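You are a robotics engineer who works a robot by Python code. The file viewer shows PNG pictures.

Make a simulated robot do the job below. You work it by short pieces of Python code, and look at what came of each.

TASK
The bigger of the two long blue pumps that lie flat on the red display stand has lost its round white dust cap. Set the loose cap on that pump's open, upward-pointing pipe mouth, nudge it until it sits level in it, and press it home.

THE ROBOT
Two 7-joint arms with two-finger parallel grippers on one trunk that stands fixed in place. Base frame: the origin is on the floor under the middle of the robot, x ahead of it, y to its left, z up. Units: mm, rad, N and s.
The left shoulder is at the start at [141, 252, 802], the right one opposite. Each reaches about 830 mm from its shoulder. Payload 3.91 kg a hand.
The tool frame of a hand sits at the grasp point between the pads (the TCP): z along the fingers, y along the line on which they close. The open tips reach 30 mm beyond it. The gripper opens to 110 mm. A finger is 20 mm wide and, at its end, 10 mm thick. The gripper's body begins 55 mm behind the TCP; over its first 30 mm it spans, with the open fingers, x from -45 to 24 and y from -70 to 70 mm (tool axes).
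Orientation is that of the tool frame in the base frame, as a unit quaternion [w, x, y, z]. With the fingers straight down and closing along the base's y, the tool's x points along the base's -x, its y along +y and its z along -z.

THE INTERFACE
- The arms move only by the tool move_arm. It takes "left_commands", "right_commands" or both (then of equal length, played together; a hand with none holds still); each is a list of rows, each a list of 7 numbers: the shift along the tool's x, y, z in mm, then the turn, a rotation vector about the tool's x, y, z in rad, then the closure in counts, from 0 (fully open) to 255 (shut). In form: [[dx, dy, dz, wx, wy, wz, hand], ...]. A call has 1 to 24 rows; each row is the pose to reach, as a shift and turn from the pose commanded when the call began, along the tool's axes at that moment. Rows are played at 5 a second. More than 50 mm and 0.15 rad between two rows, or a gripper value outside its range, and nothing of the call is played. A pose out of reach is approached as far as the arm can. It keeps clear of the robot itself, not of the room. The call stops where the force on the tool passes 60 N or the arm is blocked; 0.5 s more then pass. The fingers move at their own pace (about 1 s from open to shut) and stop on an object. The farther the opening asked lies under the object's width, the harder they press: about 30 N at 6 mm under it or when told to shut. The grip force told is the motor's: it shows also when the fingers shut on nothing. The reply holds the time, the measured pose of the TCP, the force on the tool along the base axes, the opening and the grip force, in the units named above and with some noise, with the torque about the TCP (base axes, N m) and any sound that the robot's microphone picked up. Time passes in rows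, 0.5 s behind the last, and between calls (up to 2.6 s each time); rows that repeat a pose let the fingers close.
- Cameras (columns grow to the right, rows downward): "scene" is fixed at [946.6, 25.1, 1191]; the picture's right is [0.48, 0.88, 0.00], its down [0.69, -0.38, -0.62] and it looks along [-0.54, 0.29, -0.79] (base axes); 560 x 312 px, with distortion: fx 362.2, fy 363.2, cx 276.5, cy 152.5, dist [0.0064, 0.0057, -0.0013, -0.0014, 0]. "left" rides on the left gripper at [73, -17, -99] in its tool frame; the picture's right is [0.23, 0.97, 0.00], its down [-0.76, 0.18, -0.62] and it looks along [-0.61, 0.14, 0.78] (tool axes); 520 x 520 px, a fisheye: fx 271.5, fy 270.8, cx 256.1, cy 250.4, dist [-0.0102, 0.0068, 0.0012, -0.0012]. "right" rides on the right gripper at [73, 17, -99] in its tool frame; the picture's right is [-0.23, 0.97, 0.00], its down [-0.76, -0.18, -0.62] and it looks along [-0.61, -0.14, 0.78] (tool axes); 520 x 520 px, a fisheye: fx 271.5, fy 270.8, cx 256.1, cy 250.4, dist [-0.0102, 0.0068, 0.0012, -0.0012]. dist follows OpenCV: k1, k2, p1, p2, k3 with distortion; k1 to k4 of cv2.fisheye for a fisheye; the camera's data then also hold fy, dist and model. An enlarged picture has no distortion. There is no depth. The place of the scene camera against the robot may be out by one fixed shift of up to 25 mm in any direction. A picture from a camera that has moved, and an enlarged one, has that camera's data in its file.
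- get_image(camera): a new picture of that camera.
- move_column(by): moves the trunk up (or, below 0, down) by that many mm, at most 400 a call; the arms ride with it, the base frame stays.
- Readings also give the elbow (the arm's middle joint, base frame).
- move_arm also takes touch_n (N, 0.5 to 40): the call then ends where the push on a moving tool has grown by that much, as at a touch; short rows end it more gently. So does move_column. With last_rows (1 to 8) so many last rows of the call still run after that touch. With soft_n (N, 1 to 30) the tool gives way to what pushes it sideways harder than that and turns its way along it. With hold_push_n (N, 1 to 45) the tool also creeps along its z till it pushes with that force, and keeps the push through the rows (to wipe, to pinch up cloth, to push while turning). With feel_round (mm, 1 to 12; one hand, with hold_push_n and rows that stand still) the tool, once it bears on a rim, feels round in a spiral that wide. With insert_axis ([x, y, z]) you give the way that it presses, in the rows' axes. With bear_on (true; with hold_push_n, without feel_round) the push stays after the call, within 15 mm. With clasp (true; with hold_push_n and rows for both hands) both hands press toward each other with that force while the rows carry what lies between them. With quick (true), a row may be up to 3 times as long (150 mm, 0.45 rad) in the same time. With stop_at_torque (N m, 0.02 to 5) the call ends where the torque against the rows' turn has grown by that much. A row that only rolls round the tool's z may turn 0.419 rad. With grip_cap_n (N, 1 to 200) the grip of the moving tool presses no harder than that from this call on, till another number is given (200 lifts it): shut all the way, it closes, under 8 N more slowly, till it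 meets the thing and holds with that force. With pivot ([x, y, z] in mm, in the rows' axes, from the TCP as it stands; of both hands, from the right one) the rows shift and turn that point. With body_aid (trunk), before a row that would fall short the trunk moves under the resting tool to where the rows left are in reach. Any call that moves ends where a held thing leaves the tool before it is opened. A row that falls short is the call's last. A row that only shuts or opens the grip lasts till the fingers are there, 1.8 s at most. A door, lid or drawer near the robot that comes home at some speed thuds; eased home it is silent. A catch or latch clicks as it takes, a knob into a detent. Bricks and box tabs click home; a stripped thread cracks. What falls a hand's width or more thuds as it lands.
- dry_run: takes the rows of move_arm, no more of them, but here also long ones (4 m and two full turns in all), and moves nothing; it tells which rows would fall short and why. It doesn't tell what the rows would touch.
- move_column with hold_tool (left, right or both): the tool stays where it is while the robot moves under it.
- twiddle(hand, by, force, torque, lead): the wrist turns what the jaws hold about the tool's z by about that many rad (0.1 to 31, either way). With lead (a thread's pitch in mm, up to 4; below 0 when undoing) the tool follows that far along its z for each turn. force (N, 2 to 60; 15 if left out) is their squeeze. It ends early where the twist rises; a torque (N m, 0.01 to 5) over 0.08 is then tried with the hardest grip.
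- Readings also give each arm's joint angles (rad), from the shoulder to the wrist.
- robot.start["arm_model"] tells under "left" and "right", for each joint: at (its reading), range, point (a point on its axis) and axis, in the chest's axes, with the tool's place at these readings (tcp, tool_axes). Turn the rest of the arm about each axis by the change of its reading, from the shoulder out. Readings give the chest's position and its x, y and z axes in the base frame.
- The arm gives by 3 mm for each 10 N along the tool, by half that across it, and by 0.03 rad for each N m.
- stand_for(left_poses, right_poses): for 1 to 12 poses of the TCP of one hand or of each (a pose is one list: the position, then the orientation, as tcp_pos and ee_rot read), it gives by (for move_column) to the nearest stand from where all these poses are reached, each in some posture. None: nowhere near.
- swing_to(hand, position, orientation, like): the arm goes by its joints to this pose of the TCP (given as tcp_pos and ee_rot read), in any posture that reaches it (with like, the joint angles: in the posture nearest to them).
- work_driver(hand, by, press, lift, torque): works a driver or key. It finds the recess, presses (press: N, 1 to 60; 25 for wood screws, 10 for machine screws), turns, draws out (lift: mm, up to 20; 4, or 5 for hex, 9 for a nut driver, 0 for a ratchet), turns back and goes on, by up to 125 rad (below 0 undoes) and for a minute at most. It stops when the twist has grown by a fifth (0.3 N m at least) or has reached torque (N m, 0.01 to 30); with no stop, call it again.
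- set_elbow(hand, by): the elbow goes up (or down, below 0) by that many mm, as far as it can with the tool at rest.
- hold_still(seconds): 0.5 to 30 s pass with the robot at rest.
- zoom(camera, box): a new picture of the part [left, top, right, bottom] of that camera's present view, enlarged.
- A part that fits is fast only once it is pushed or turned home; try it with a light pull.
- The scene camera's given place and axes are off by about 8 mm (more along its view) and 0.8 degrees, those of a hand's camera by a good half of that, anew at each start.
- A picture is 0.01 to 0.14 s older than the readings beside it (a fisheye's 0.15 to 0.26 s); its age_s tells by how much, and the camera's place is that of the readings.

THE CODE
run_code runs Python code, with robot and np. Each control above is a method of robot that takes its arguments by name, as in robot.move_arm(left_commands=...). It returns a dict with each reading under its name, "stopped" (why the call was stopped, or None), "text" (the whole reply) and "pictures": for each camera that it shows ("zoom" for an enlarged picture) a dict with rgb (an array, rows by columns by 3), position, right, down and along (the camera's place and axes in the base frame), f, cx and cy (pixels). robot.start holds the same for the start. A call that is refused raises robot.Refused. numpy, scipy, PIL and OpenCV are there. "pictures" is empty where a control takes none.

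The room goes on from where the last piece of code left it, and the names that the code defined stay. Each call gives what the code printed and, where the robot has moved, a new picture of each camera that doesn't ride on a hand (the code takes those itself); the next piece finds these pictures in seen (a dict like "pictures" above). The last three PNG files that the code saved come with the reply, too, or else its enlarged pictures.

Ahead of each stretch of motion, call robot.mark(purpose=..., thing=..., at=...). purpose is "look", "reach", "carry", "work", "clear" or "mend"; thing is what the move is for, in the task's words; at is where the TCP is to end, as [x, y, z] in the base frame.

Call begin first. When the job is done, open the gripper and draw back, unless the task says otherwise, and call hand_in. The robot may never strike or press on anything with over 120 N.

Request:
begin()

```text
The code runs in /workdir/runs/start0.
t: 0.0
left_tcp_pos: [354.0, 481.6, 724.8]
left_ee_rot: [0.0, 0.0, 1.0, 0.0]
left_force: [0.3, 0.9, 0.3]
left_torque: [0.03, -0.01, 0.0]
left_opening: 110.2
left_gripper_force: 0.1
left_joint angles: [-0.269, 1.332, 1.562, 2.239, 1.785, -2.011, 0.48]
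left_elbow: [97.2, 581.8, 778.0]
right_tcp_pos: [498.1, 18.7, 799.3]
right_ee_rot: [0.0, 0.0, 1.0, 0.0]
right_force: [0.3, 0.0, -1.0]
right_torque: [0.02, -0.01, 0.03]
right_opening: 109.8
right_gripper_force: 0.0
right_joint angles: [2.498, 0.099, -1.134, 1.616, -1.415, 2.011, -1.564]
right_elbow: [469.6, -258.8, 855.3]
trunk travel left (down, up): [-73.0, 441.0]
chest position: [126.8, -0.0, 816.3]
chest axes: [[0.6919, 0.0001, -0.7219], [-0.0002, 1.0, 0.0], [0.7219, 0.0001, 0.6919]]
at 0 s; pictures: scene
```

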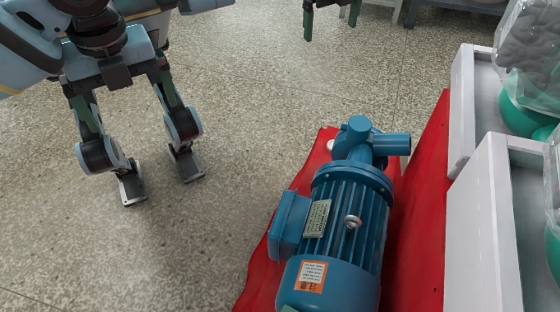

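```python
import cv2, os
from PIL import Image
print(robot.start.keys())
print(robot.start['text'])
def save(p,name,s=1):
    im=Image.fromarray(p['rgb'])
    if s!=1: im=im.resize((int(im.width*s),int(im.height*s)),Image.LANCZOS)
    im.save(name)
P0={}
for c in ['scene','left','right']:
    r=robot.get_image(camera=c)
    p=r['pictures'][c]; P0[c]=p
    print(c,{k:v for k,v in p.items() if k!='rgb'})
    save(p,c+'0.png',2)
print(robot.start['arm_model'])
```

```text
dict_keys(['stopped', 'text', 't', 'left_tcp_pos', 'left_ee_rot', 'left_force', 'left_torque', 'left_opening', 'left_gripper_force', 'left_joint angles', 'left_elbow', 'right_tcp_pos', 'right_ee_rot', 'right_force', 'right_torque', 'right_opening', 'right_gripper_force', 'right_joint angles', 'right_elbow', 'trunk travel left (down, up)', 'chest position', 'chest axes', 'pictures', 'arm_model'])
t: 0.0
left_tcp_pos: [354.0, 481.6, 724.8]
left_ee_rot: [0.0, 0.0, 1.0, 0.0]
left_force: [0.3, 0.9, 0.3]
left_torque: [0.03, -0.01, 0.0]
left_opening: 110.2
left_gripper_force: 0.1
left_joint angles: [-0.269, 1.332, 1.562, 2.239, 1.785, -2.011, 0.48]
left_elbow: [97.2, 581.8, 778.0]
right_tcp_pos: [498.1, 18.7, 799.3]
right_ee_rot: [0.0, 0.0, 1.0, 0.0]
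right_force: [0.3, 0.0, -1.0]
right_torque: [0.02, -0.01, 0.03]
right_opening: 109.8
right_gripper_force: 0.0
right_joint angles: [2.498, 0.099, -1.134, 1.616, -1.415, 2.011, -1.564]
right_elbow: [469.6, -258.8, 855.3]
trunk travel left (down, up): [-73.0, 441.0]
chest position: [126.8, -0.0, 816.3]
chest axes: [[0.6919, 0.0001, -0.7219], [-0.0002, 1.0, 0.0], [0.7219, 0.0001, 0.6919]]
scene {'position': array([ 946.6,   25.1, 1191. ]), 'right': array([0.4769, 0.8789, 0.    ]), 'down': array([ 0.692 , -0.3755, -0.6166]), 'along': array([-0.5419,  0.2941, -0.7873]), 'f': 362.2, 'cx': 276.5, 'cy': 152.5, 'fy': 363.2, 'dist': array([ 0.0064,  0.0057, -0.0013, -0.0014,  0.    ]), 'model': 'radial', 'age_s': 0.091}
left {'position': array([282.1, 464. , 823.7]), 'right': array([-0.229 ,  0.9734,  0.0012]), 'down': array([0.7617, 0.1783, 0.6229]), 'along': array([ 0.6061,  0.1435, -0.7823]), 'f': 271.5, 'cx': 256.1, 'cy': 250.4, 'fy': 270.8, 'dist': array([-0.0102,  0.0068,  0.0012, -0.0012]), 'model': 'fisheye', 'age_s': 0.214}
right {'position': array([424.2,  34.8, 898.5]), 'right': array([2.267e-01, 9.739e-01, 1.000e-04]), 'down': array([ 0.7624, -0.1775,  0.6223]), 'along': array([ 0.6061, -0.141 , -0.7828]), 'f': 271.5, 'cx': 256.1, 'cy': 250.4, 'fy': 270.8, 'dist': array([-0.0102,  0.0068,  0.0012, -0.0012]), 'model': 'fisheye', 'age_s': 0.245}
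{'left': {'at': [-0.26948, 1.33238, 1.56137, 2.23943, 1.78565, -2.0101, 0.47962], 'range': [[-1.15192, 2.96706], [-0.40143, 2.56563], [-2.56563, 2.56563], [0.03491, 2.51327], [-2.86234, 2.86234], [-2.00713, 2.00713], [-3.00197, 3.00197]], 'point': [[20.0, 182.0, 0.0], [20.0, 252.0, 0.0], [13.7, 349.0, -22.7], [7.1, 582.5, -47.7], [35.1, 568.7, 50.2], [87.1, 481.6, 232.8], [126.8, 481.6, 194.7]], 'axis': [[0.0, -1.0, 0.0], [0.9639, 0.0, -0.2662], [0.0628, -0.9717, 0.2276], [0.9614, -0.0022, -0.275], [-0.249, 0.4171, -0.8741], [-0.3189, -0.8875, -0.3326], [-0.7218, 0.0, 0.6921]], 'slides': [False, False, False, False, False, False, False], 'tcp': [224.3, 481.6, 101.3], 'tool_axes': [[-0.6921, -0.0008, -0.7218], [-0.0006, 1.0, -0.0006], [0.7218, 0.0, -0.6921]]}, 'right': {'at': [2.49826, 0.10018, -1.13377, 1.61617, -1.41633, 2.00992, -1.56451], 'range': [[-1.15192, 2.96706], [-0.40143, 2.56563], [-2.56563, 2.56563], [0.03491, 2.51327], [-2.86234, 2.86234], [-2.00713, 2.00713], [-3.00197, 3.00197]], 'point': [[20.0, -182.0, 0.0], [20.0, -252.0, 0.0], [79.6, -262.0, 79.5], [210.1, -258.2, 274.7], [197.0, -171.0, 327.5], [132.0, 18.0, 388.1], [171.7, 18.0, 350.1]], 'axis': [[0.0, -1.0, 0.0], [0.8002, 0.0, -0.5998], [0.5968, -0.1, 0.7961], [-0.7503, -0.4212, 0.5095], [-0.3112, 0.9051, 0.2899], [-0.6918, -0.0066, -0.7221], [0.7221, 0.0, -0.6918]], 'slides': [False, False, False, False, False, False, False], 'tcp': [269.2, 18.0, 256.7], 'tool_axes': [[-0.6918, -0.0002, -0.7221], [-0.0002, 1.0, -0.0002], [0.7221, 0.0, -0.6918]]}}
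at 0 s; pictures: scene0.png, left0.png, right0.png
```

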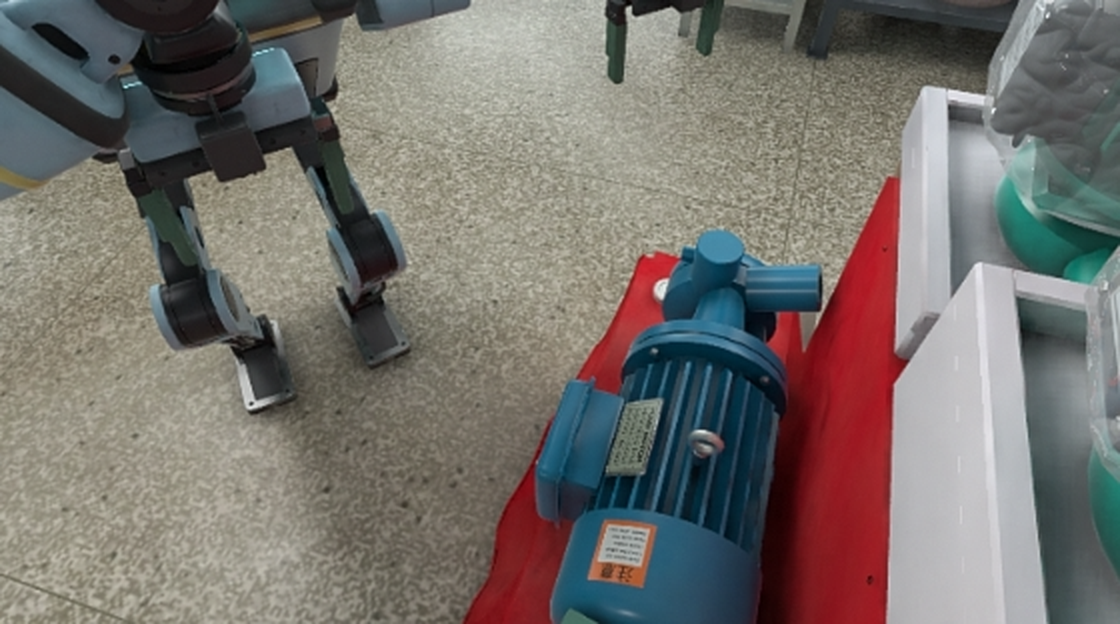

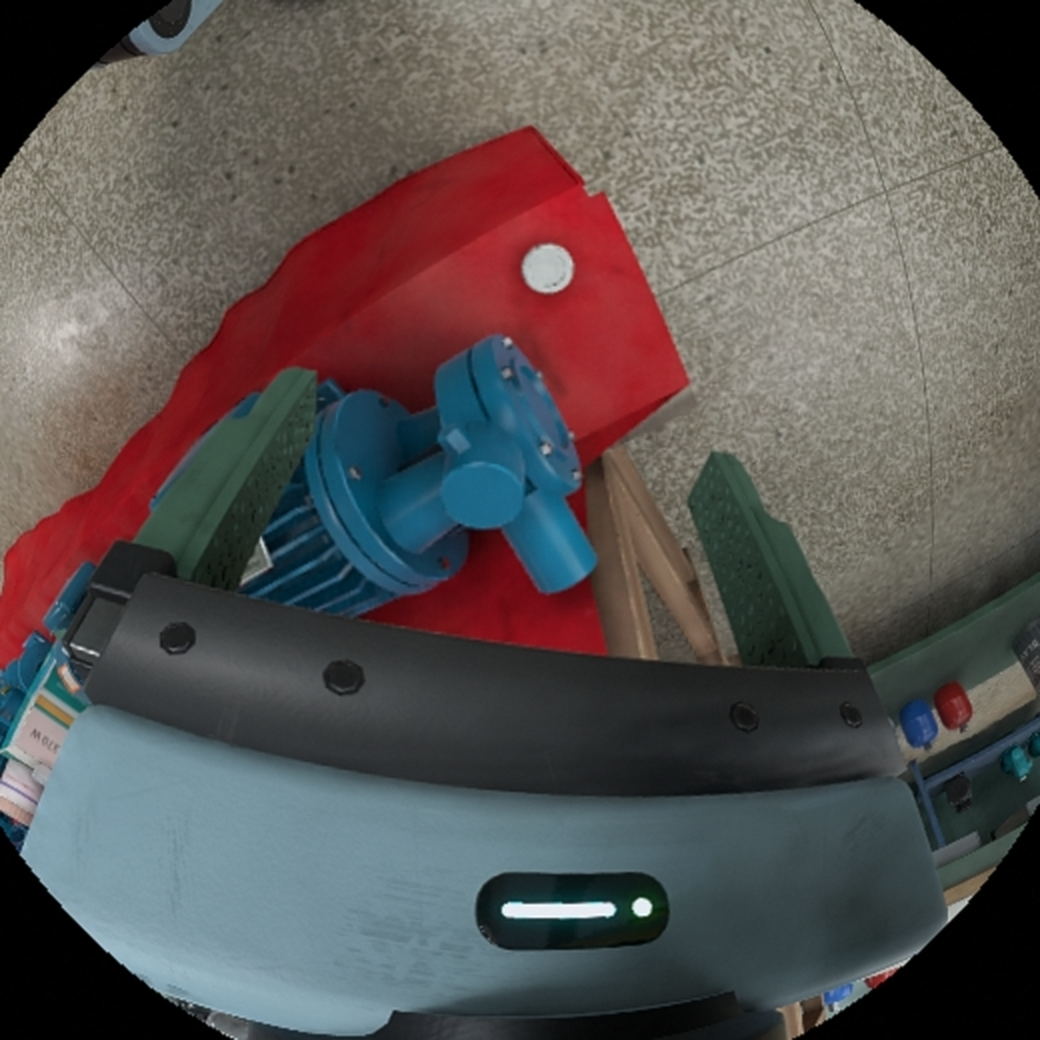

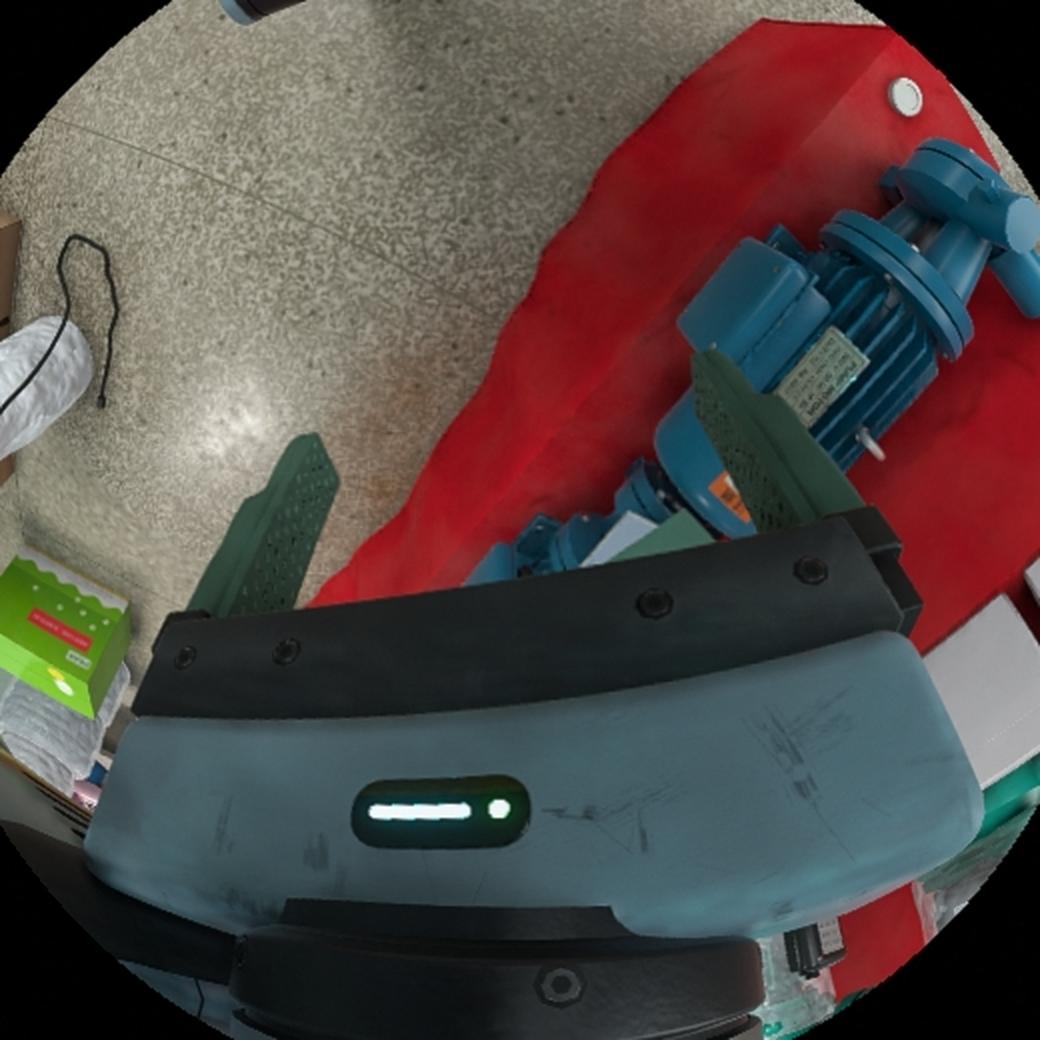

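```python
def zoom(c,box,name):
    r=robot.zoom(camera=c,box=box); p=r['pictures']['zoom']
    save(p,name); print(name,p['rgb'].shape,{k:v for k,v in p.items() if k!='rgb'})
    return p
Z1=zoom('left',[244,104,304,164],'z1.png')
Z2=zoom('left',[190,160,310,300],'z2.png')
Z3=zoom('scene',[310,100,420,180],'z3.png')
```

```text
z1.png (520, 520, 3) {'position': array([282.1, 464. , 823.7]), 'right': array([-0.229 ,  0.9734,  0.0012]), 'down': array([0.7617, 0.1783, 0.6229]), 'along': array([ 0.6061,  0.1435, -0.7823]), 'f': 1866.5, 'cx': 120.4, 'cy': 1137.2, 'age_s': 0.214}
z2.png (520, 520, 3) {'position': array([282.1, 464. , 823.7]), 'right': array([-0.229 ,  0.9734,  0.0012]), 'down': array([0.7617, 0.1783, 0.6229]), 'along': array([ 0.6061,  0.1435, -0.7823]), 'f': 956.3, 'cx': 283.4, 'cy': 339.0, 'age_s': 0.214}
z3.png (312, 560, 3) {'position': array([ 946.6,   25.1, 1191. ]), 'right': array([0.4769, 0.8789, 0.    ]), 'down': array([ 0.692 , -0.3755, -0.6166]), 'along': array([-0.5419,  0.2941, -0.7873]), 'f': 1414.2, 'cx': -65.9, 'cy': 204.3, 'age_s': 0.091}
at 0 s; pictures: z1.png, z2.png, z3.png
```

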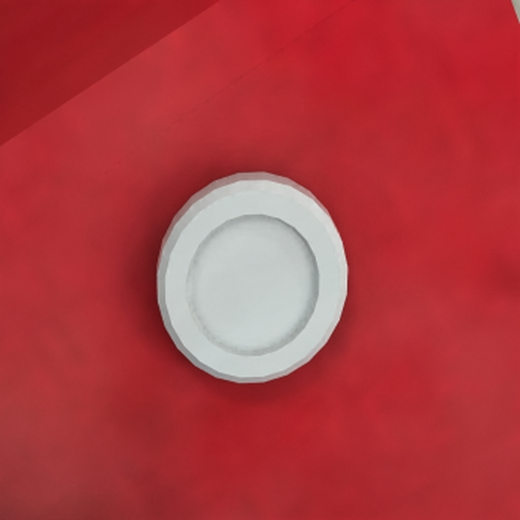

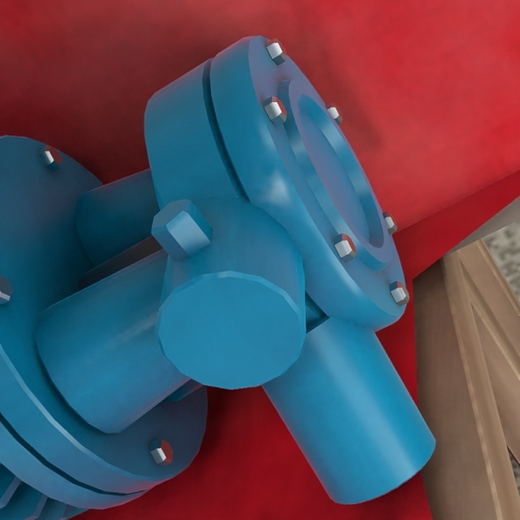

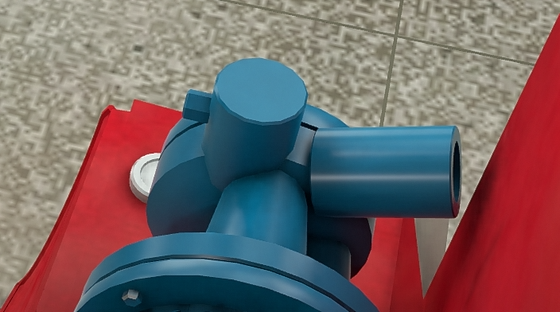

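```python
Z4=zoom('right',[210,190,390,320],'z1.png')
Z5=zoom('right',[400,30,520,180],'z2.png')
Z6=zoom('left',[0,240,110,420],'z3.png')
```

```text
z1.png (520, 520, 3) {'position': array([424.2,  34.8, 898.5]), 'right': array([2.267e-01, 9.739e-01, 1.000e-04]), 'down': array([ 0.7624, -0.1775,  0.6223]), 'along': array([ 0.6061, -0.141 , -0.7828]), 'f': 713.7, 'cx': 125.2, 'cy': 245.6, 'age_s': 0.245}
z2.png (520, 520, 3) {'position': array([424.2,  34.8, 898.5]), 'right': array([2.267e-01, 9.739e-01, 1.000e-04]), 'down': array([ 0.7624, -0.1775,  0.6223]), 'along': array([ 0.6061, -0.141 , -0.7828]), 'f': 281.4, 'cx': -83.5, 'cy': 603.1, 'age_s': 0.245}
z3.png (520, 520, 3) {'position': array([282.1, 464. , 823.7]), 'right': array([-0.229 ,  0.9734,  0.0012]), 'down': array([0.7617, 0.1783, 0.6229]), 'along': array([ 0.6061,  0.1435, -0.7823]), 'f': 236.3, 'cx': 506.4, 'cy': 13.1, 'age_s': 0.214}
at 0 s; pictures: z1.png, z2.png, z3.png
```

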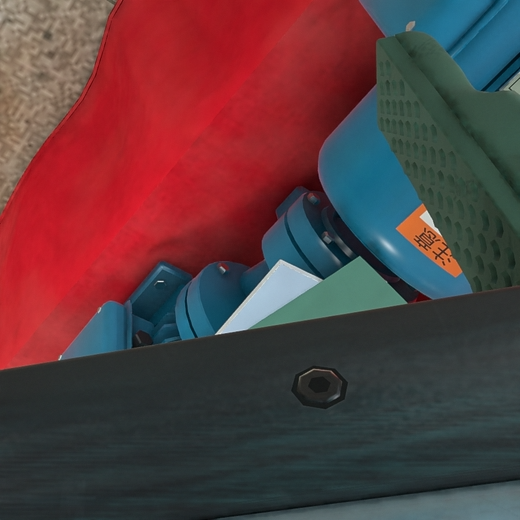

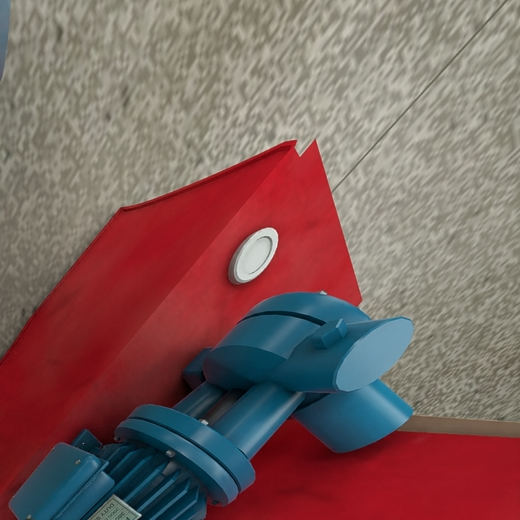

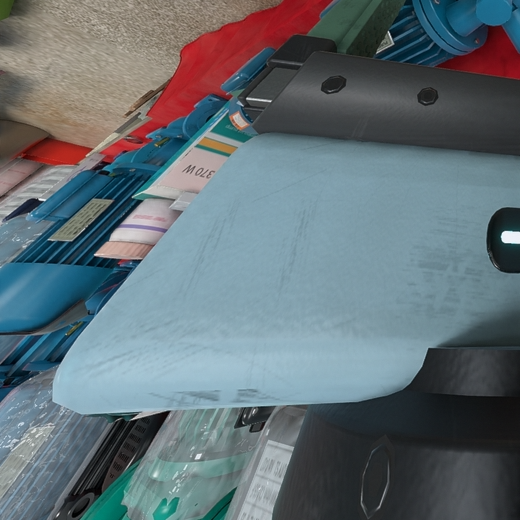

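```python
from scipy.spatial.transform import Rotation as Rot
from scipy.optimize import least_squares
def ray(p,u,v):
    if 'model' in p:
        K=np.array([[p['f'],0,p['cx']],[0,p['fy'],p['cy']],[0,0,1.]])
        pt=np.array([[[u,v]]],float)
        if p['model']=='fisheye': x,y=cv2.fisheye.undistortPoints(pt,K,np.array(p['dist'],float))[0,0]
        else: x,y=cv2.undistortPoints(pt,K,np.array(p['dist'],float))[0,0]
    else:
        x,y=(u-p['cx'])/p['f'],(v-p['cy'])/p['f']
    d=x*p['right']+y*p['down']+p['along']
    return np.array(p['position'],float),d/np.linalg.norm(d)
def proj(p,X):
    X=np.atleast_2d(X)-p['position']
    c=np.stack([X@p['right'],X@p['down'],X@p['along']],1)
    if 'model' in p:
        K=np.array([[p['f'],0,p['cx']],[0,p['fy'],p['cy']],[0,0,1.]])
        if p['model']=='fisheye': return cv2.fisheye.projectPoints(c[None],np.zeros(3),np.zeros(3),K,np.array(p['dist'],float))[0][0]
        return cv2.projectPoints(c,np.zeros(3),np.zeros(3),K,np.array(p['dist'],float))[0][:,0]
    return np.stack([c[:,0]/c[:,2]*p['f']+p['cx'],c[:,1]/c[:,2]*p['f']+p['cy']],1)
def tri(rs):
    A=np.zeros((3,3));b=np.zeros(3)
    for o,d in rs:
        M=np.eye(3)-np.outer(d,d);A+=M;b+=M@o
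    X=np.linalg.solve(A,b)
    return X,[np.linalg.norm(np.cross(X-o,d)) for o,d in rs]
def onz(p,u,v,z):
    o,d=ray(p,u,v); return o+d*(z-o[2])/d[2]
np.set_printoptions(precision=2,suppress=True)
print('pipe',tri([ray(Z2,232,330),ray(Z3,261,91),ray(Z5,374,354)]))
print('pipe',tri([ray(Z2,232,330),ray(Z5,374,354)]))
print('pipe',tri([ray(Z2,232,330),ray(Z3,261,91)]))
print('cap',tri([ray(Z1,252,284),ray(Z5,256,255)]))
print('cap',tri([ray(Z1,252,284),ray(Z3,155,174)]))
Z7=zoom('left',[215,220,270,275],'z1.png')
Z8=zoom('right',[435,30,470,65],'z2.png')
Z9=zoom('scene',[335,108,385,140],'z3.png')
```

```text
pipe (array([510.44, 496.27, 523.59]), [np.float64(3.799501675252172), np.float64(5.240502255398587), np.float64(7.57382671267155)])
pipe (array([513.84, 496.71, 517.66]), [np.float64(4.73649422191076), np.float64(4.736494221910696)])
pipe (array([510.11, 497.49, 529.79]), [np.float64(0.13249989687360506), np.float64(0.13249989687367905)])
cap (array([401.25, 528.68, 288.38]), [np.float64(2.2473888380026645), np.float64(2.2473888380024976)])
cap (array([398.06, 526.1 , 310.01]), [np.float64(0.8920834184811798), np.float64(0.8920834184810845)])
z1.png (520, 520, 3) {'position': array([282.1, 464. , 823.7]), 'right': array([-0.23,  0.97,  0.  ]), 'down': array([0.76, 0.18, 0.62]), 'along': array([ 0.61,  0.14, -0.78]), 'f': 1939.8, 'cx': 358.2, 'cy': 280.7, 'age_s': 0.214}
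z2.png (520, 520, 3) {'position': array([424.2,  34.8, 898.5]), 'right': array([0.23, 0.97, 0.  ]), 'down': array([ 0.76, -0.18,  0.62]), 'along': array([ 0.61, -0.14, -0.78]), 'f': 445.4, 'cx': -435.4, 'cy': 954.9, 'age_s': 0.245}
z3.png (312, 560, 3) {'position': array([ 946.6,   25.1, 1191. ]), 'right': array([0.48, 0.88, 0.  ]), 'down': array([ 0.69, -0.38, -0.62]), 'along': array([-0.54,  0.29, -0.79]), 'f': 3537.4, 'cx': -536.2, 'cy': 432.8, 'age_s': 0.091}
at 0 s; pictures: z1.png, z2.png, z3.png
```

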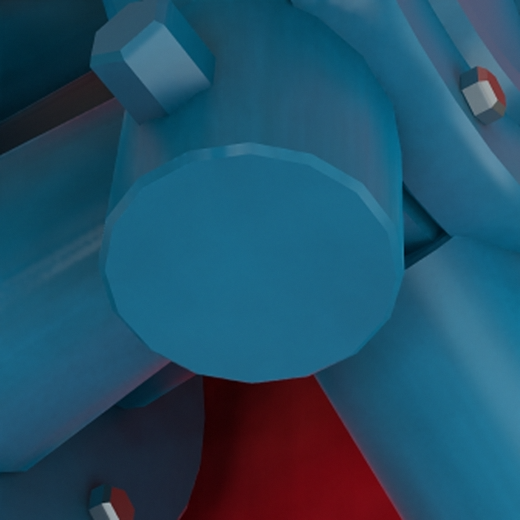

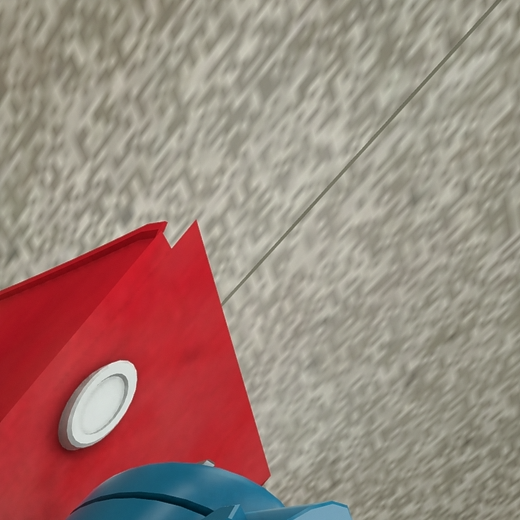

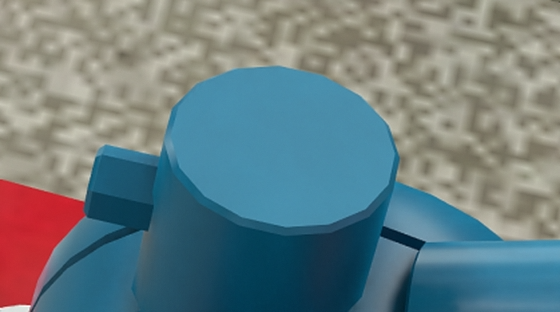

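```python
Za=zoom('scene',[320,135,345,155],'z1.png')
Zb=zoom('right',[441,37,465,61],'z2.png')
def virt(p,X,f=3000,n=600,up=np.array([0,0,1.])):
    o=np.array(p['position']);a=X-o;a/=np.linalg.norm(a)
    r=np.cross(a,up);r/=np.linalg.norm(r);d=np.cross(a,r)
    u,v=np.meshgrid(np.arange(n),np.arange(n))
    D=((u-n/2)/f)[...,None]*r+((v-n/2)/f)[...,None]*d+a
    m=proj(p,o+D.reshape(-1,3)*300).reshape(n,n,2).astype(np.float32)
    im=cv2.remap(p['rgb'],m[...,0],m[...,1],cv2.INTER_CUBIC)
    return dict(rgb=im,position=o,right=r,down=d,along=a,f=f,cx=n/2,cy=n/2)
Vb=virt(Zb,np.array([401,528,286.]),f=6000); save(Vb,'z3.png')
```

```text
z1.png (312, 560, 3) {'position': array([ 946.6,   25.1, 1191. ]), 'right': array([0.48, 0.88, 0.  ]), 'down': array([ 0.69, -0.38, -0.62]), 'along': array([-0.54,  0.29, -0.79]), 'f': 5616.5, 'cx': -588.7, 'cy': 271.6, 'age_s': 0.091}
z2.png (520, 520, 3) {'position': array([424.2,  34.8, 898.5]), 'right': array([0.23, 0.97, 0.  ]), 'down': array([ 0.76, -0.18,  0.62]), 'along': array([ 0.61, -0.14, -0.78]), 'f': 1470.0, 'cx': -1524.0, 'cy': 2089.0, 'age_s': 0.245}
at 0 s; pictures: z1.png, z2.png, z3.png
```

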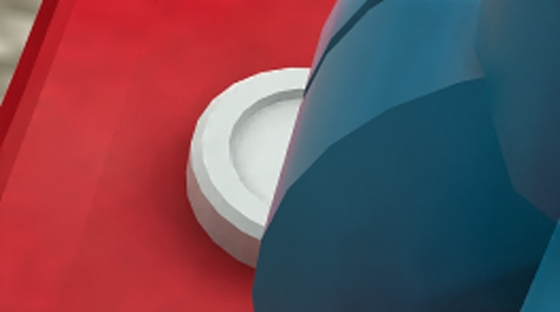

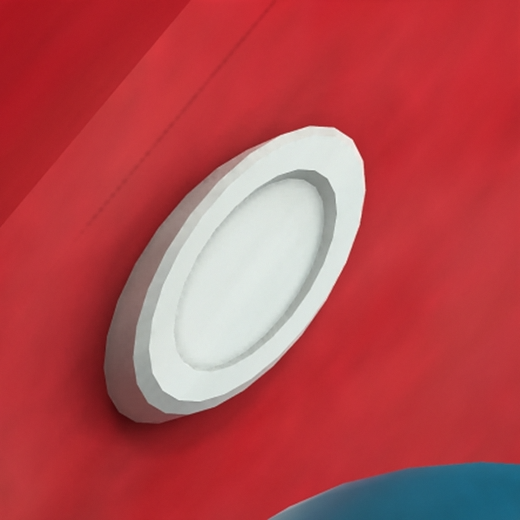

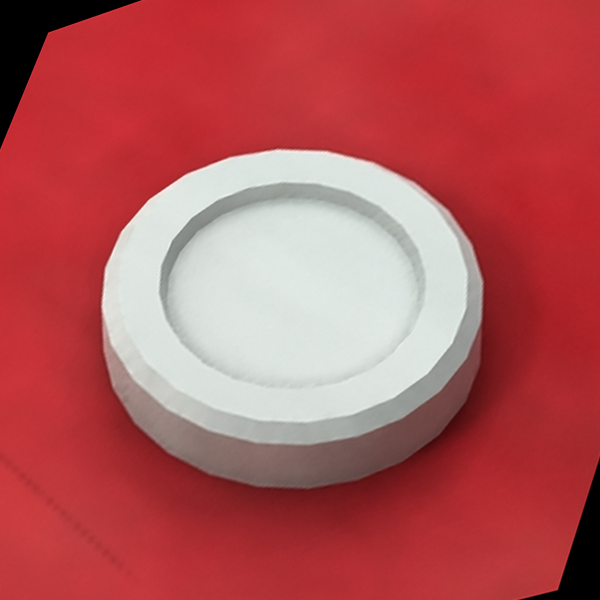

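```python
print('bolt',tri([ray(Z2,275,48),ray(Z5,323,293)]))
print('plug',tri([ray(Z2,168,215),ray(Z5,334,322)]), tri([ray(Z2,168,220),ray(Z3,186,103)]))
print('sidepipe end',tri([ray(Z2,385,470),ray(Z3,457,172)]))
print('corner',tri([ray(P0['left'],303,97),ray(Z5,315,139)]),tri([ray(P0['left'],303,97),ray(Z3,135,99)]))
print('corner2',tri([ray(P0['left'],344.5,191),ray(Z5,362,305)]))
for uv in [(303,97),(344,191),(290,93),(160,160),(250,168),(218,182),(290,240)]:
    print(uv,onz(P0['left'],*uv,280),onz(P0['left'],*uv,390))
def state(r,h='left'):
    q=r[h+'_ee_rot'];return np.array(r[h+'_tcp_pos']),Rot.from_quat([q[1],q[2],q[3],q[0]])
R0=Rot.from_quat([0,1,0,0])
def Ryaw(deg): return Rot.from_euler('z',deg,degrees=True)*R0
def q(R):
    x=R.as_quat();return [float(x[3]),float(x[0]),float(x[1]),float(x[2])]
cmd_p=np.array(robot.start['left_tcp_pos']);cmd_R=R0
def row(p,R,g,p0=None,Rb=None):
    p0=cmd_p if p0 is None else p0; Rb=cmd_R if Rb is None else Rb
    return [*map(float,Rb.inv().apply(np.array(p)-p0)),*map(float,(Rb.inv()*R).as_rotvec()),float(g)]
for yaw in [0,15,30,-20]:
    rows=[row([385,520,560],Ryaw(yaw/2),40),row([400,527,400],Ryaw(yaw),80),row([400,527,310],Ryaw(yaw),80),row([400,520,580],Ryaw(yaw),80),row([511,497,600],Ryaw(yaw),80),row([511,497,550],Ryaw(yaw),80)]
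    print(yaw,robot.dry_run(left_commands=rows)['text'])
```

```text
bolt (array([446.05, 500.29, 424.54]), [np.float64(9.217171485846166), np.float64(9.217171485846173)])
plug (array([480.01, 463.38, 496.11]), [np.float64(4.672756339830163), np.float64(4.672756339830135)]) (array([480.41, 465.09, 506.91]), [np.float64(0.37452717724860707), np.float64(0.37452717724843615)])
sidepipe end (array([603.83, 590.48, 496.12]), [np.float64(1.0563809637144226), np.float64(1.0563809637146178)])
corner (array([312.06, 565.55, 272.56]), [np.float64(2.3446629392787437), np.float64(2.344662939278825)]) (array([313.21, 562.46, 298.12]), [np.float64(0.8975272195909142), np.float64(0.8975272195909811)])
corner2 (array([491.95, 724.89, 271.65]), [np.float64(0.7617576390947596), np.float64(0.7617576390948302)])
(303, 97) [313.83 565.02 280.  ] [307.41 544.58 390.  ]
(344, 191) [488.38 719.35 280.  ] [446.65 667.69 390.  ]
(290, 93) [313.12 538.57 280.  ] [306.85 523.48 390.  ]
(160, 160) [506.9  304.11 280.  ] [461.42 336.46 390.  ]
(250, 168) [488.84 500.04 280.  ] [447.01 492.75 390.  ]
(218, 182) [536.02 438.95 280.  ] [484.65 444.01 390.  ]
(290, 240) [651.61 638.58 280.  ] [576.85 603.26 390.  ]
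0 every row is in reach
15 every row is in reach
30 every row is in reach
-20 every row is in reach
at 0 s; pictures: scene
```

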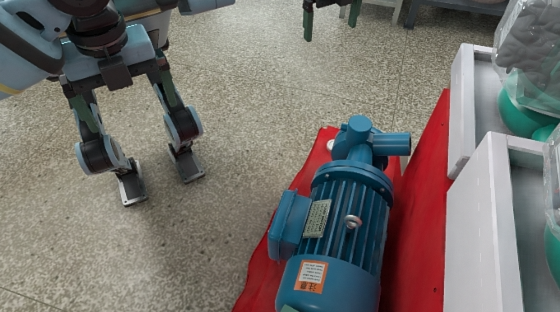

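```python
Zc=zoom('scene',[20,0,220,140],'z1.png')
im=Zc['rgb'].copy()
pr=np.array(robot.start['right_tcp_pos'])
pts=[[x,y,z] for x in(-45,24) for y in(-70,70) for z in(-55,-85)]+[[0,0,0],[0,60,30],[0,-60,30]]
for uv in proj(Zc,pr+R0.apply(pts)): cv2.circle(im,tuple(int(a) for a in uv),3,(255,0,0),-1)
Image.fromarray(im).resize((1120,624),Image.LANCZOS).save('z1.png')
Zd=zoom('scene',[280,0,380,50],'z2.png')
print(proj(Zd,cmd_p+R0.apply([[0,60,30],[0,-60,30]])))
```

```text
z1.png (312, 560, 3) {'position': array([ 946.6,   25.1, 1191. ]), 'right': array([0.48, 0.88, 0.  ]), 'down': array([ 0.69, -0.38, -0.62]), 'along': array([-0.54,  0.29, -0.79]), 'f': 810.4, 'cx': 627.6, 'cy': 338.9, 'age_s': 0.091}
z2.png (312, 560, 3) {'position': array([ 946.6,   25.1, 1191. ]), 'right': array([0.48, 0.88, 0.  ]), 'down': array([ 0.69, -0.38, -0.62]), 'along': array([-0.54,  0.29, -0.79]), 'f': 2029.0, 'cx': -19.9, 'cy': 866.4, 'age_s': 0.091}
[[382.62 166.17]
 [141.44 246.71]]
at 0 s; pictures: z1.png, z2.png
```

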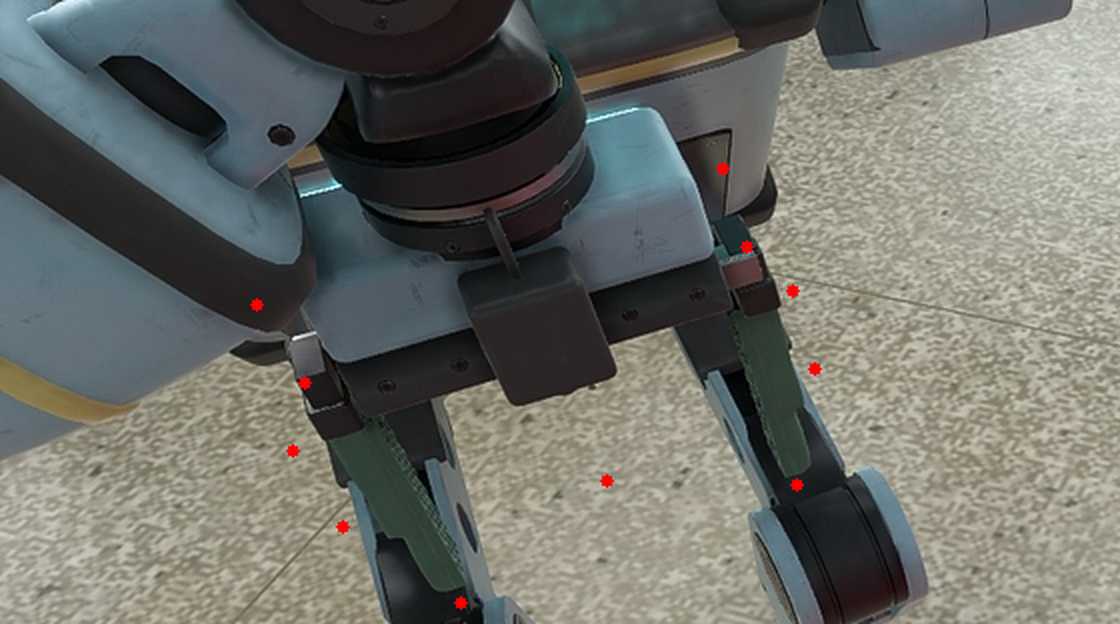

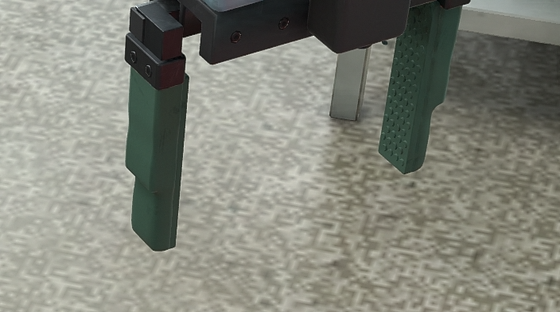

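```python
def Rg(yaw,lean): return Ryaw(yaw)*Rot.from_euler('y',-lean,degrees=True)
RG=Rg(-40,10); print(RG.as_matrix())
from scipy.spatial.transform import Slerp
cmd_g=0
def cnt(w): return (110-w)/110*255
def ease(n): 
    t=np.arange(1,n+1)/n; return t*t*(3-2*t)
def path(p,R,g,n):
    sl=Slerp([0,1],Rot.concatenate([cmd_R,R]))
    return [row(cmd_p+(np.array(p)-cmd_p)*s,sl(min(s,1)),cmd_g+(g-cmd_g)*s) for s in ease(n)]
def play(rows,p,R,g,**kw):
    global cmd_p,cmd_R,cmd_g,last
    last=robot.move_arm(left_commands=rows,**kw)
    print('\n'.join(l for l in last['text'].split('\n') if not l.startswith('right_')))
    if last['stopped']: cmd_p,cmd_R=state(last); print('STOPPED',last['stopped'])
    else: cmd_p,cmd_R=np.array(p,float),R
    cmd_g=g
    return last
def go(p,R,g,n,**kw): return play(path(p,R,g,n),p,R,g,**kw)
zt=RG.apply([0,0,1])
pre=np.array([401,528.7,280])-zt*(30+150); print(pre,zt)
rows=path(pre,RG,cnt(76),12)
d=robot.dry_run(left_commands=rows+[row(pre+150*zt,RG,80)]);print(d['text'])
if 'every row is in reach' in d['text'] and zt[0]>0 and zt[1]<0:
    robot.mark(purpose='reach',thing='the loose white dust cap',at=[float(a) for a in pre+150*zt])
    play(rows,pre,RG,cnt(76))
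    r1=robot.get_image(camera='left');P1=r1['pictures']['left'];save(P1,'z1.png',2)
    print(r1.keys())
```

```text
[[-0.75  0.64  0.13]
 [ 0.63  0.77 -0.11]
 [-0.17 -0.   -0.98]]
[377.06 548.79 457.27] [ 0.13 -0.11 -0.98]
every row is in reach
t: 2.9
left_tcp_pos: [380.5, 547.0, 456.8]
left_ee_rot: [0.08, 0.339, 0.937, -0.031]
left_force: [0.0, 0.0, 0.6]
left_torque: [-0.04, 0.01, 0.0]
left_opening: 77.2
left_gripper_force: 0.0
left_joint angles: [-0.407, 1.243, 0.819, 1.93, 1.415, -1.093, -0.618]
left_elbow: [68.5, 574.7, 755.2]
left joints allow a turn about the tool's z of: [2.269, -3.665]
trunk travel left (down, up): [-73.0, 441.0]
chest position: [126.7, -0.0, 816.6]
chest axes: [[0.6921, 0.0, -0.7218], [0.0, 1.0, 0.0], [0.7218, 0.0, 0.6921]]
dict_keys(['stopped', 'text', 'taken', 'pictures'])
at 3 s; pictures: scene, z1.png
```

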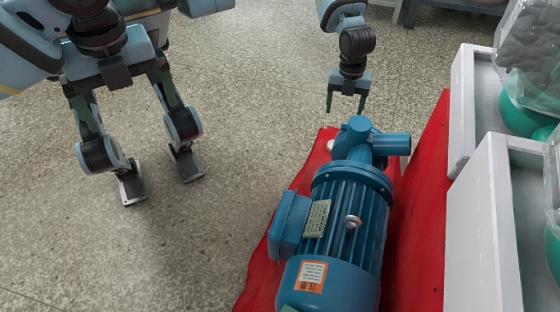

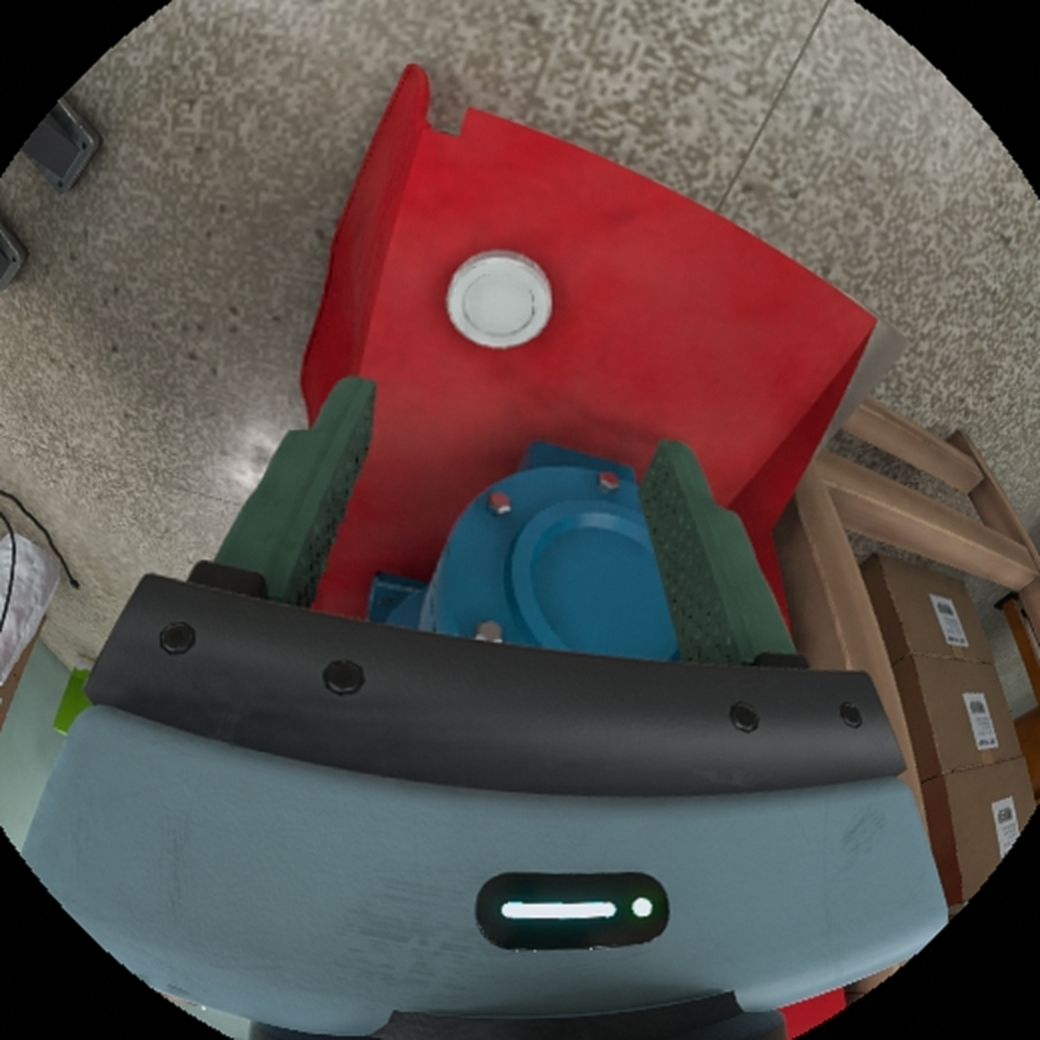

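```python
np.set_printoptions(precision=4,suppress=True)
print(r1['text'],r1['taken'])
S1=last
C1=zoom('left',[210,110,290,190],'z1.png')
F1a=zoom('left',[120,175,220,275],'z2.png')
F1b=zoom('left',[295,205,395,305],'z3.png')
p,R=state(S1)
print(R.inv().apply(C1['position']-p), R0.inv().apply(P0['left']['position']-np.array(robot.start['left_tcp_pos'])))
```

```text
taken 
z1.png (520, 520, 3) {'position': array([299.7, 590. , 541.4]), 'right': array([ 0.4509,  0.8916, -0.0412]), 'down': array([ 0.6112, -0.2748,  0.7421]), 'along': array([ 0.6503, -0.3599, -0.6689]), 'f': 1478.0, 'cx': 297.3, 'cy': 855.1, 'age_s': 0.202}
z2.png (520, 520, 3) {'position': array([299.7, 590. , 541.4]), 'right': array([ 0.4509,  0.8916, -0.0412]), 'down': array([ 0.6112, -0.2748,  0.7421]), 'along': array([ 0.6503, -0.3599, -0.6689]), 'f': 1203.0, 'cx': 681.0, 'cy': 388.8, 'age_s': 0.202}
z3.png (520, 520, 3) {'position': array([299.7, 590. , 541.4]), 'right': array([ 0.4509,  0.8916, -0.0412]), 'down': array([ 0.6112, -0.2748,  0.7421]), 'along': array([ 0.6503, -0.3599, -0.6689]), 'f': 1215.1, 'cx': -175.3, 'cy': 236.2, 'age_s': 0.202}
[ 73.8389 -19.0082 -98.5966] [ 71.9 -17.6 -98.9]
at 3 s; pictures: z1.png, z2.png, z3.png
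```

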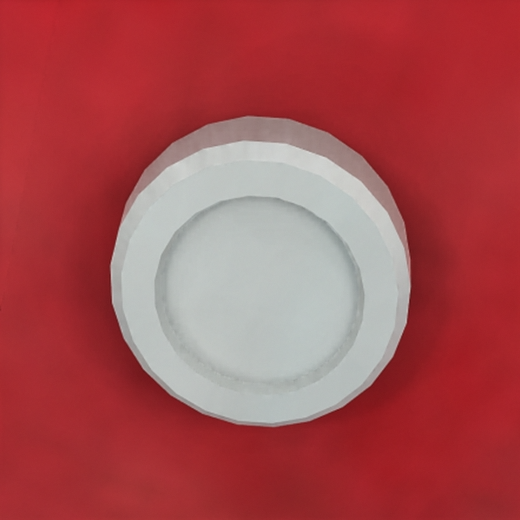

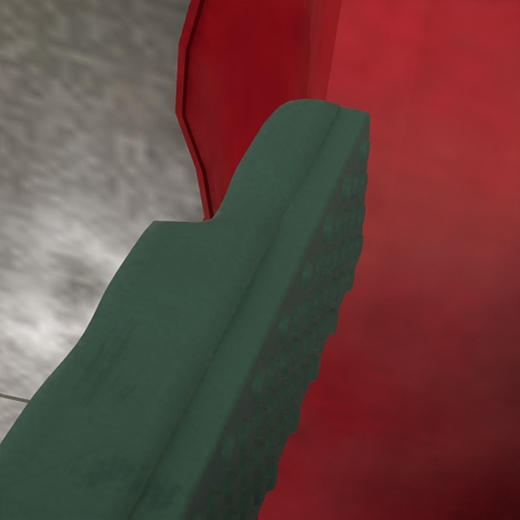

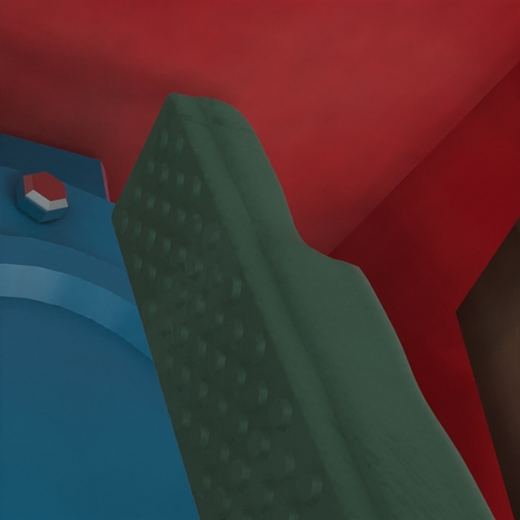

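```python
def camR(p): return np.stack([p['right'],p['down'],p['along']],1)
Rc_tool=R0.inv().as_matrix()@camR(P0['left']); print(Rc_tool)
print(state(S1)[1].inv().as_matrix()@camR(C1)); print(RG.inv().as_matrix()@camR(C1))
print(R0.inv().as_matrix()@camR(P0['right']))
print('cmd',RG.inv().apply(C1['position']-pre))
def intool(p,pos=np.array([73,-17,-99.]),Rm=None):
    Rm=Rc_tool if Rm is None else Rm
    d=dict(p);d.update(position=pos,right=Rm[:,0],down=Rm[:,1],along=Rm[:,2]);return d
print(proj(intool(F1a),[[10,-38.6,30],[-10,-38.6,30]]),proj(intool(F1b),[[10,38.6,30],[-10,38.6,30]]))
print(proj(intool(P0['left']),[[10,-55,30],[-10,-55,30],[10,55,30],[-10,55,30]])*2)
print('cap',tri([ray(Z1,252,285),ray(C1,259.5,296)]))
print('corner',tri([ray(P0['left'],303,97),ray(P1,234,53.5)]),tri([ray(P0['left'],344.5,191),ray(P1,438,160)]))
print('bolt',tri([ray(Z2,277,48),ray(P1,244,316)]),tri([ray(Z2,335,112),ray(P1,304,241)]))
Image.fromarray(P0['left']['rgb'][160:280,110:390]).resize((1120,480),Image.BICUBIC).save('z1.png')
```

```text
[[ 0.229  -0.7617 -0.6061]
 [ 0.9734  0.1783  0.1435]
 [-0.0012 -0.6229  0.7823]]
[[ 0.2274 -0.7629 -0.605 ]
 [ 0.9738  0.1772  0.1423]
 [-0.0014 -0.6216  0.7833]]
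[[ 0.2314 -0.7639 -0.6023]
 [ 0.9728  0.1824  0.1423]
 [ 0.001  -0.6188  0.7854]]
[[-0.2267 -0.7624 -0.6061]
 [ 0.9739 -0.1775 -0.141 ]
 [-0.0001 -0.6223  0.7828]]
cmd [ 69.834  -18.1559 -97.7461]
[[366.0363  68.4313]
 [354.615  218.3739]] [[151.3539  50.7   ]
 [ 91.525  181.0973]]
[[317.4301 353.3508]
 [314.3959 416.7946]
 [704.0849 433.4571]
 [677.8192 486.8659]]
cap (array([395.6026, 525.3071, 320.203 ]), [np.float64(0.8824594866910745), np.float64(0.8824594866910096)])
corner (array([310.1118, 556.8232, 324.3424]), [np.float64(1.1324982083677855), np.float64(1.132498208367935)]) (array([476.5947, 705.3244, 309.9463]), [np.float64(0.9669525258869349), np.float64(0.9669525258868017)])
bolt (array([431.2593, 501.8031, 454.1595]), [np.float64(8.469160794853945), np.float64(8.469160794854004)]) (array([488.9931, 540.255 , 355.3186]), [np.float64(1.439508353209176), np.float64(1.4395083532090638)])
at 3 s; pictures: z1.png
```

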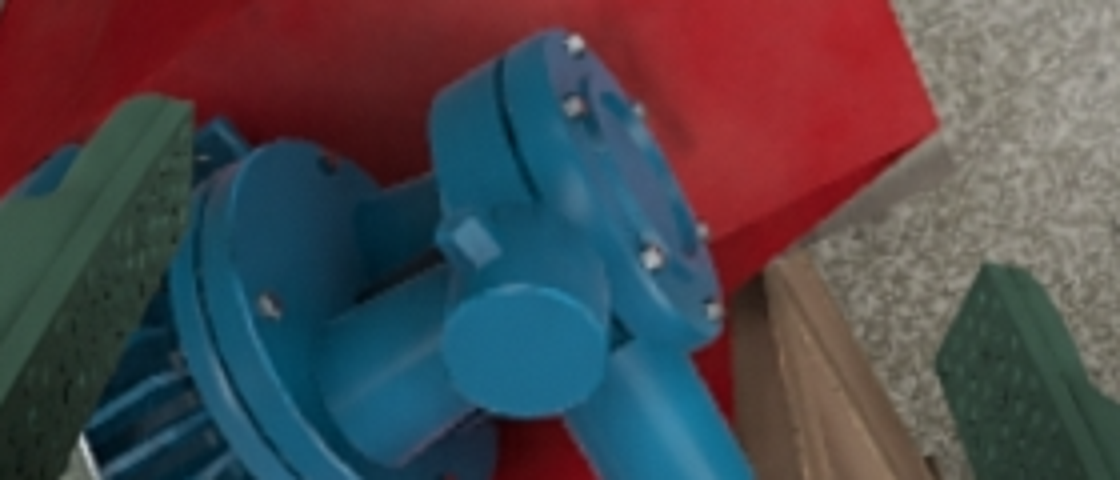

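```python
def zq(c,box): return robot.zoom(camera=c,box=box)['pictures']['zoom']
L1z=[zq('left',b) for b in ([60,60,180,180],[220,0,340,100],[340,40,460,160],[20,170,140,290])]
Sz=[zq('scene',b) for b in ([200,30,330,130],[370,30,470,110],[140,130,300,230],[100,200,260,312])]
Rz=[zq('right',b) for b in ([180,10,320,150],[60,60,200,200],[290,0,390,70])]
FRa=zq('right',[110,190,210,290]);FRb=zq('right',[310,155,410,255])
GL=[zq('left',b) for b in ([68,298,108,338],[151,318,191,358],[352,338,392,378],[405,337,445,377])]
GR=[zq('right',b) for b in ([72,308,112,348],[123,305,163,345],[307,281,347,321],[385,265,425,305])]
Image.fromarray(np.hstack([FRa['rgb'],FRb['rgb']])).save('z1.png')
def br(a): return (255*(a/255.)**0.6).astype(np.uint8)
Image.fromarray(br(np.vstack([np.hstack([g['rgb'][::2,::2] for g in GL]),np.hstack([g['rgb'][::2,::2] for g in GR])]))).save('z2.png')
def ortho(p,x0,x1,y0,y1,res,z=0):
    xs=np.arange(x0,x1,res);ys=np.arange(y0,y1,res)
    X,Y=np.meshgrid(xs,ys,indexing='ij');P=np.stack([X,Y,np.full(X.shape,z)],-1).reshape(-1,3).astype(float)
    m=proj(p,P); m[((P-p['position'])@p['along'])<=1]=-10
    m=m.reshape(len(xs),len(ys),2).astype(np.float32)
    return cv2.remap(p['rgb'],m[...,0],m[...,1],cv2.INTER_CUBIC)
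O=[ortho(p,-400,800,-200,1400,3) for p in (P0['left'],P1,P0['right'],P0['scene'])]
Image.fromarray(np.vstack([np.hstack(O[:2]),np.hstack(O[2:])])).save('z3.png')
```

```text
at 3 s; pictures: z1.png, z2.png, z3.png
```

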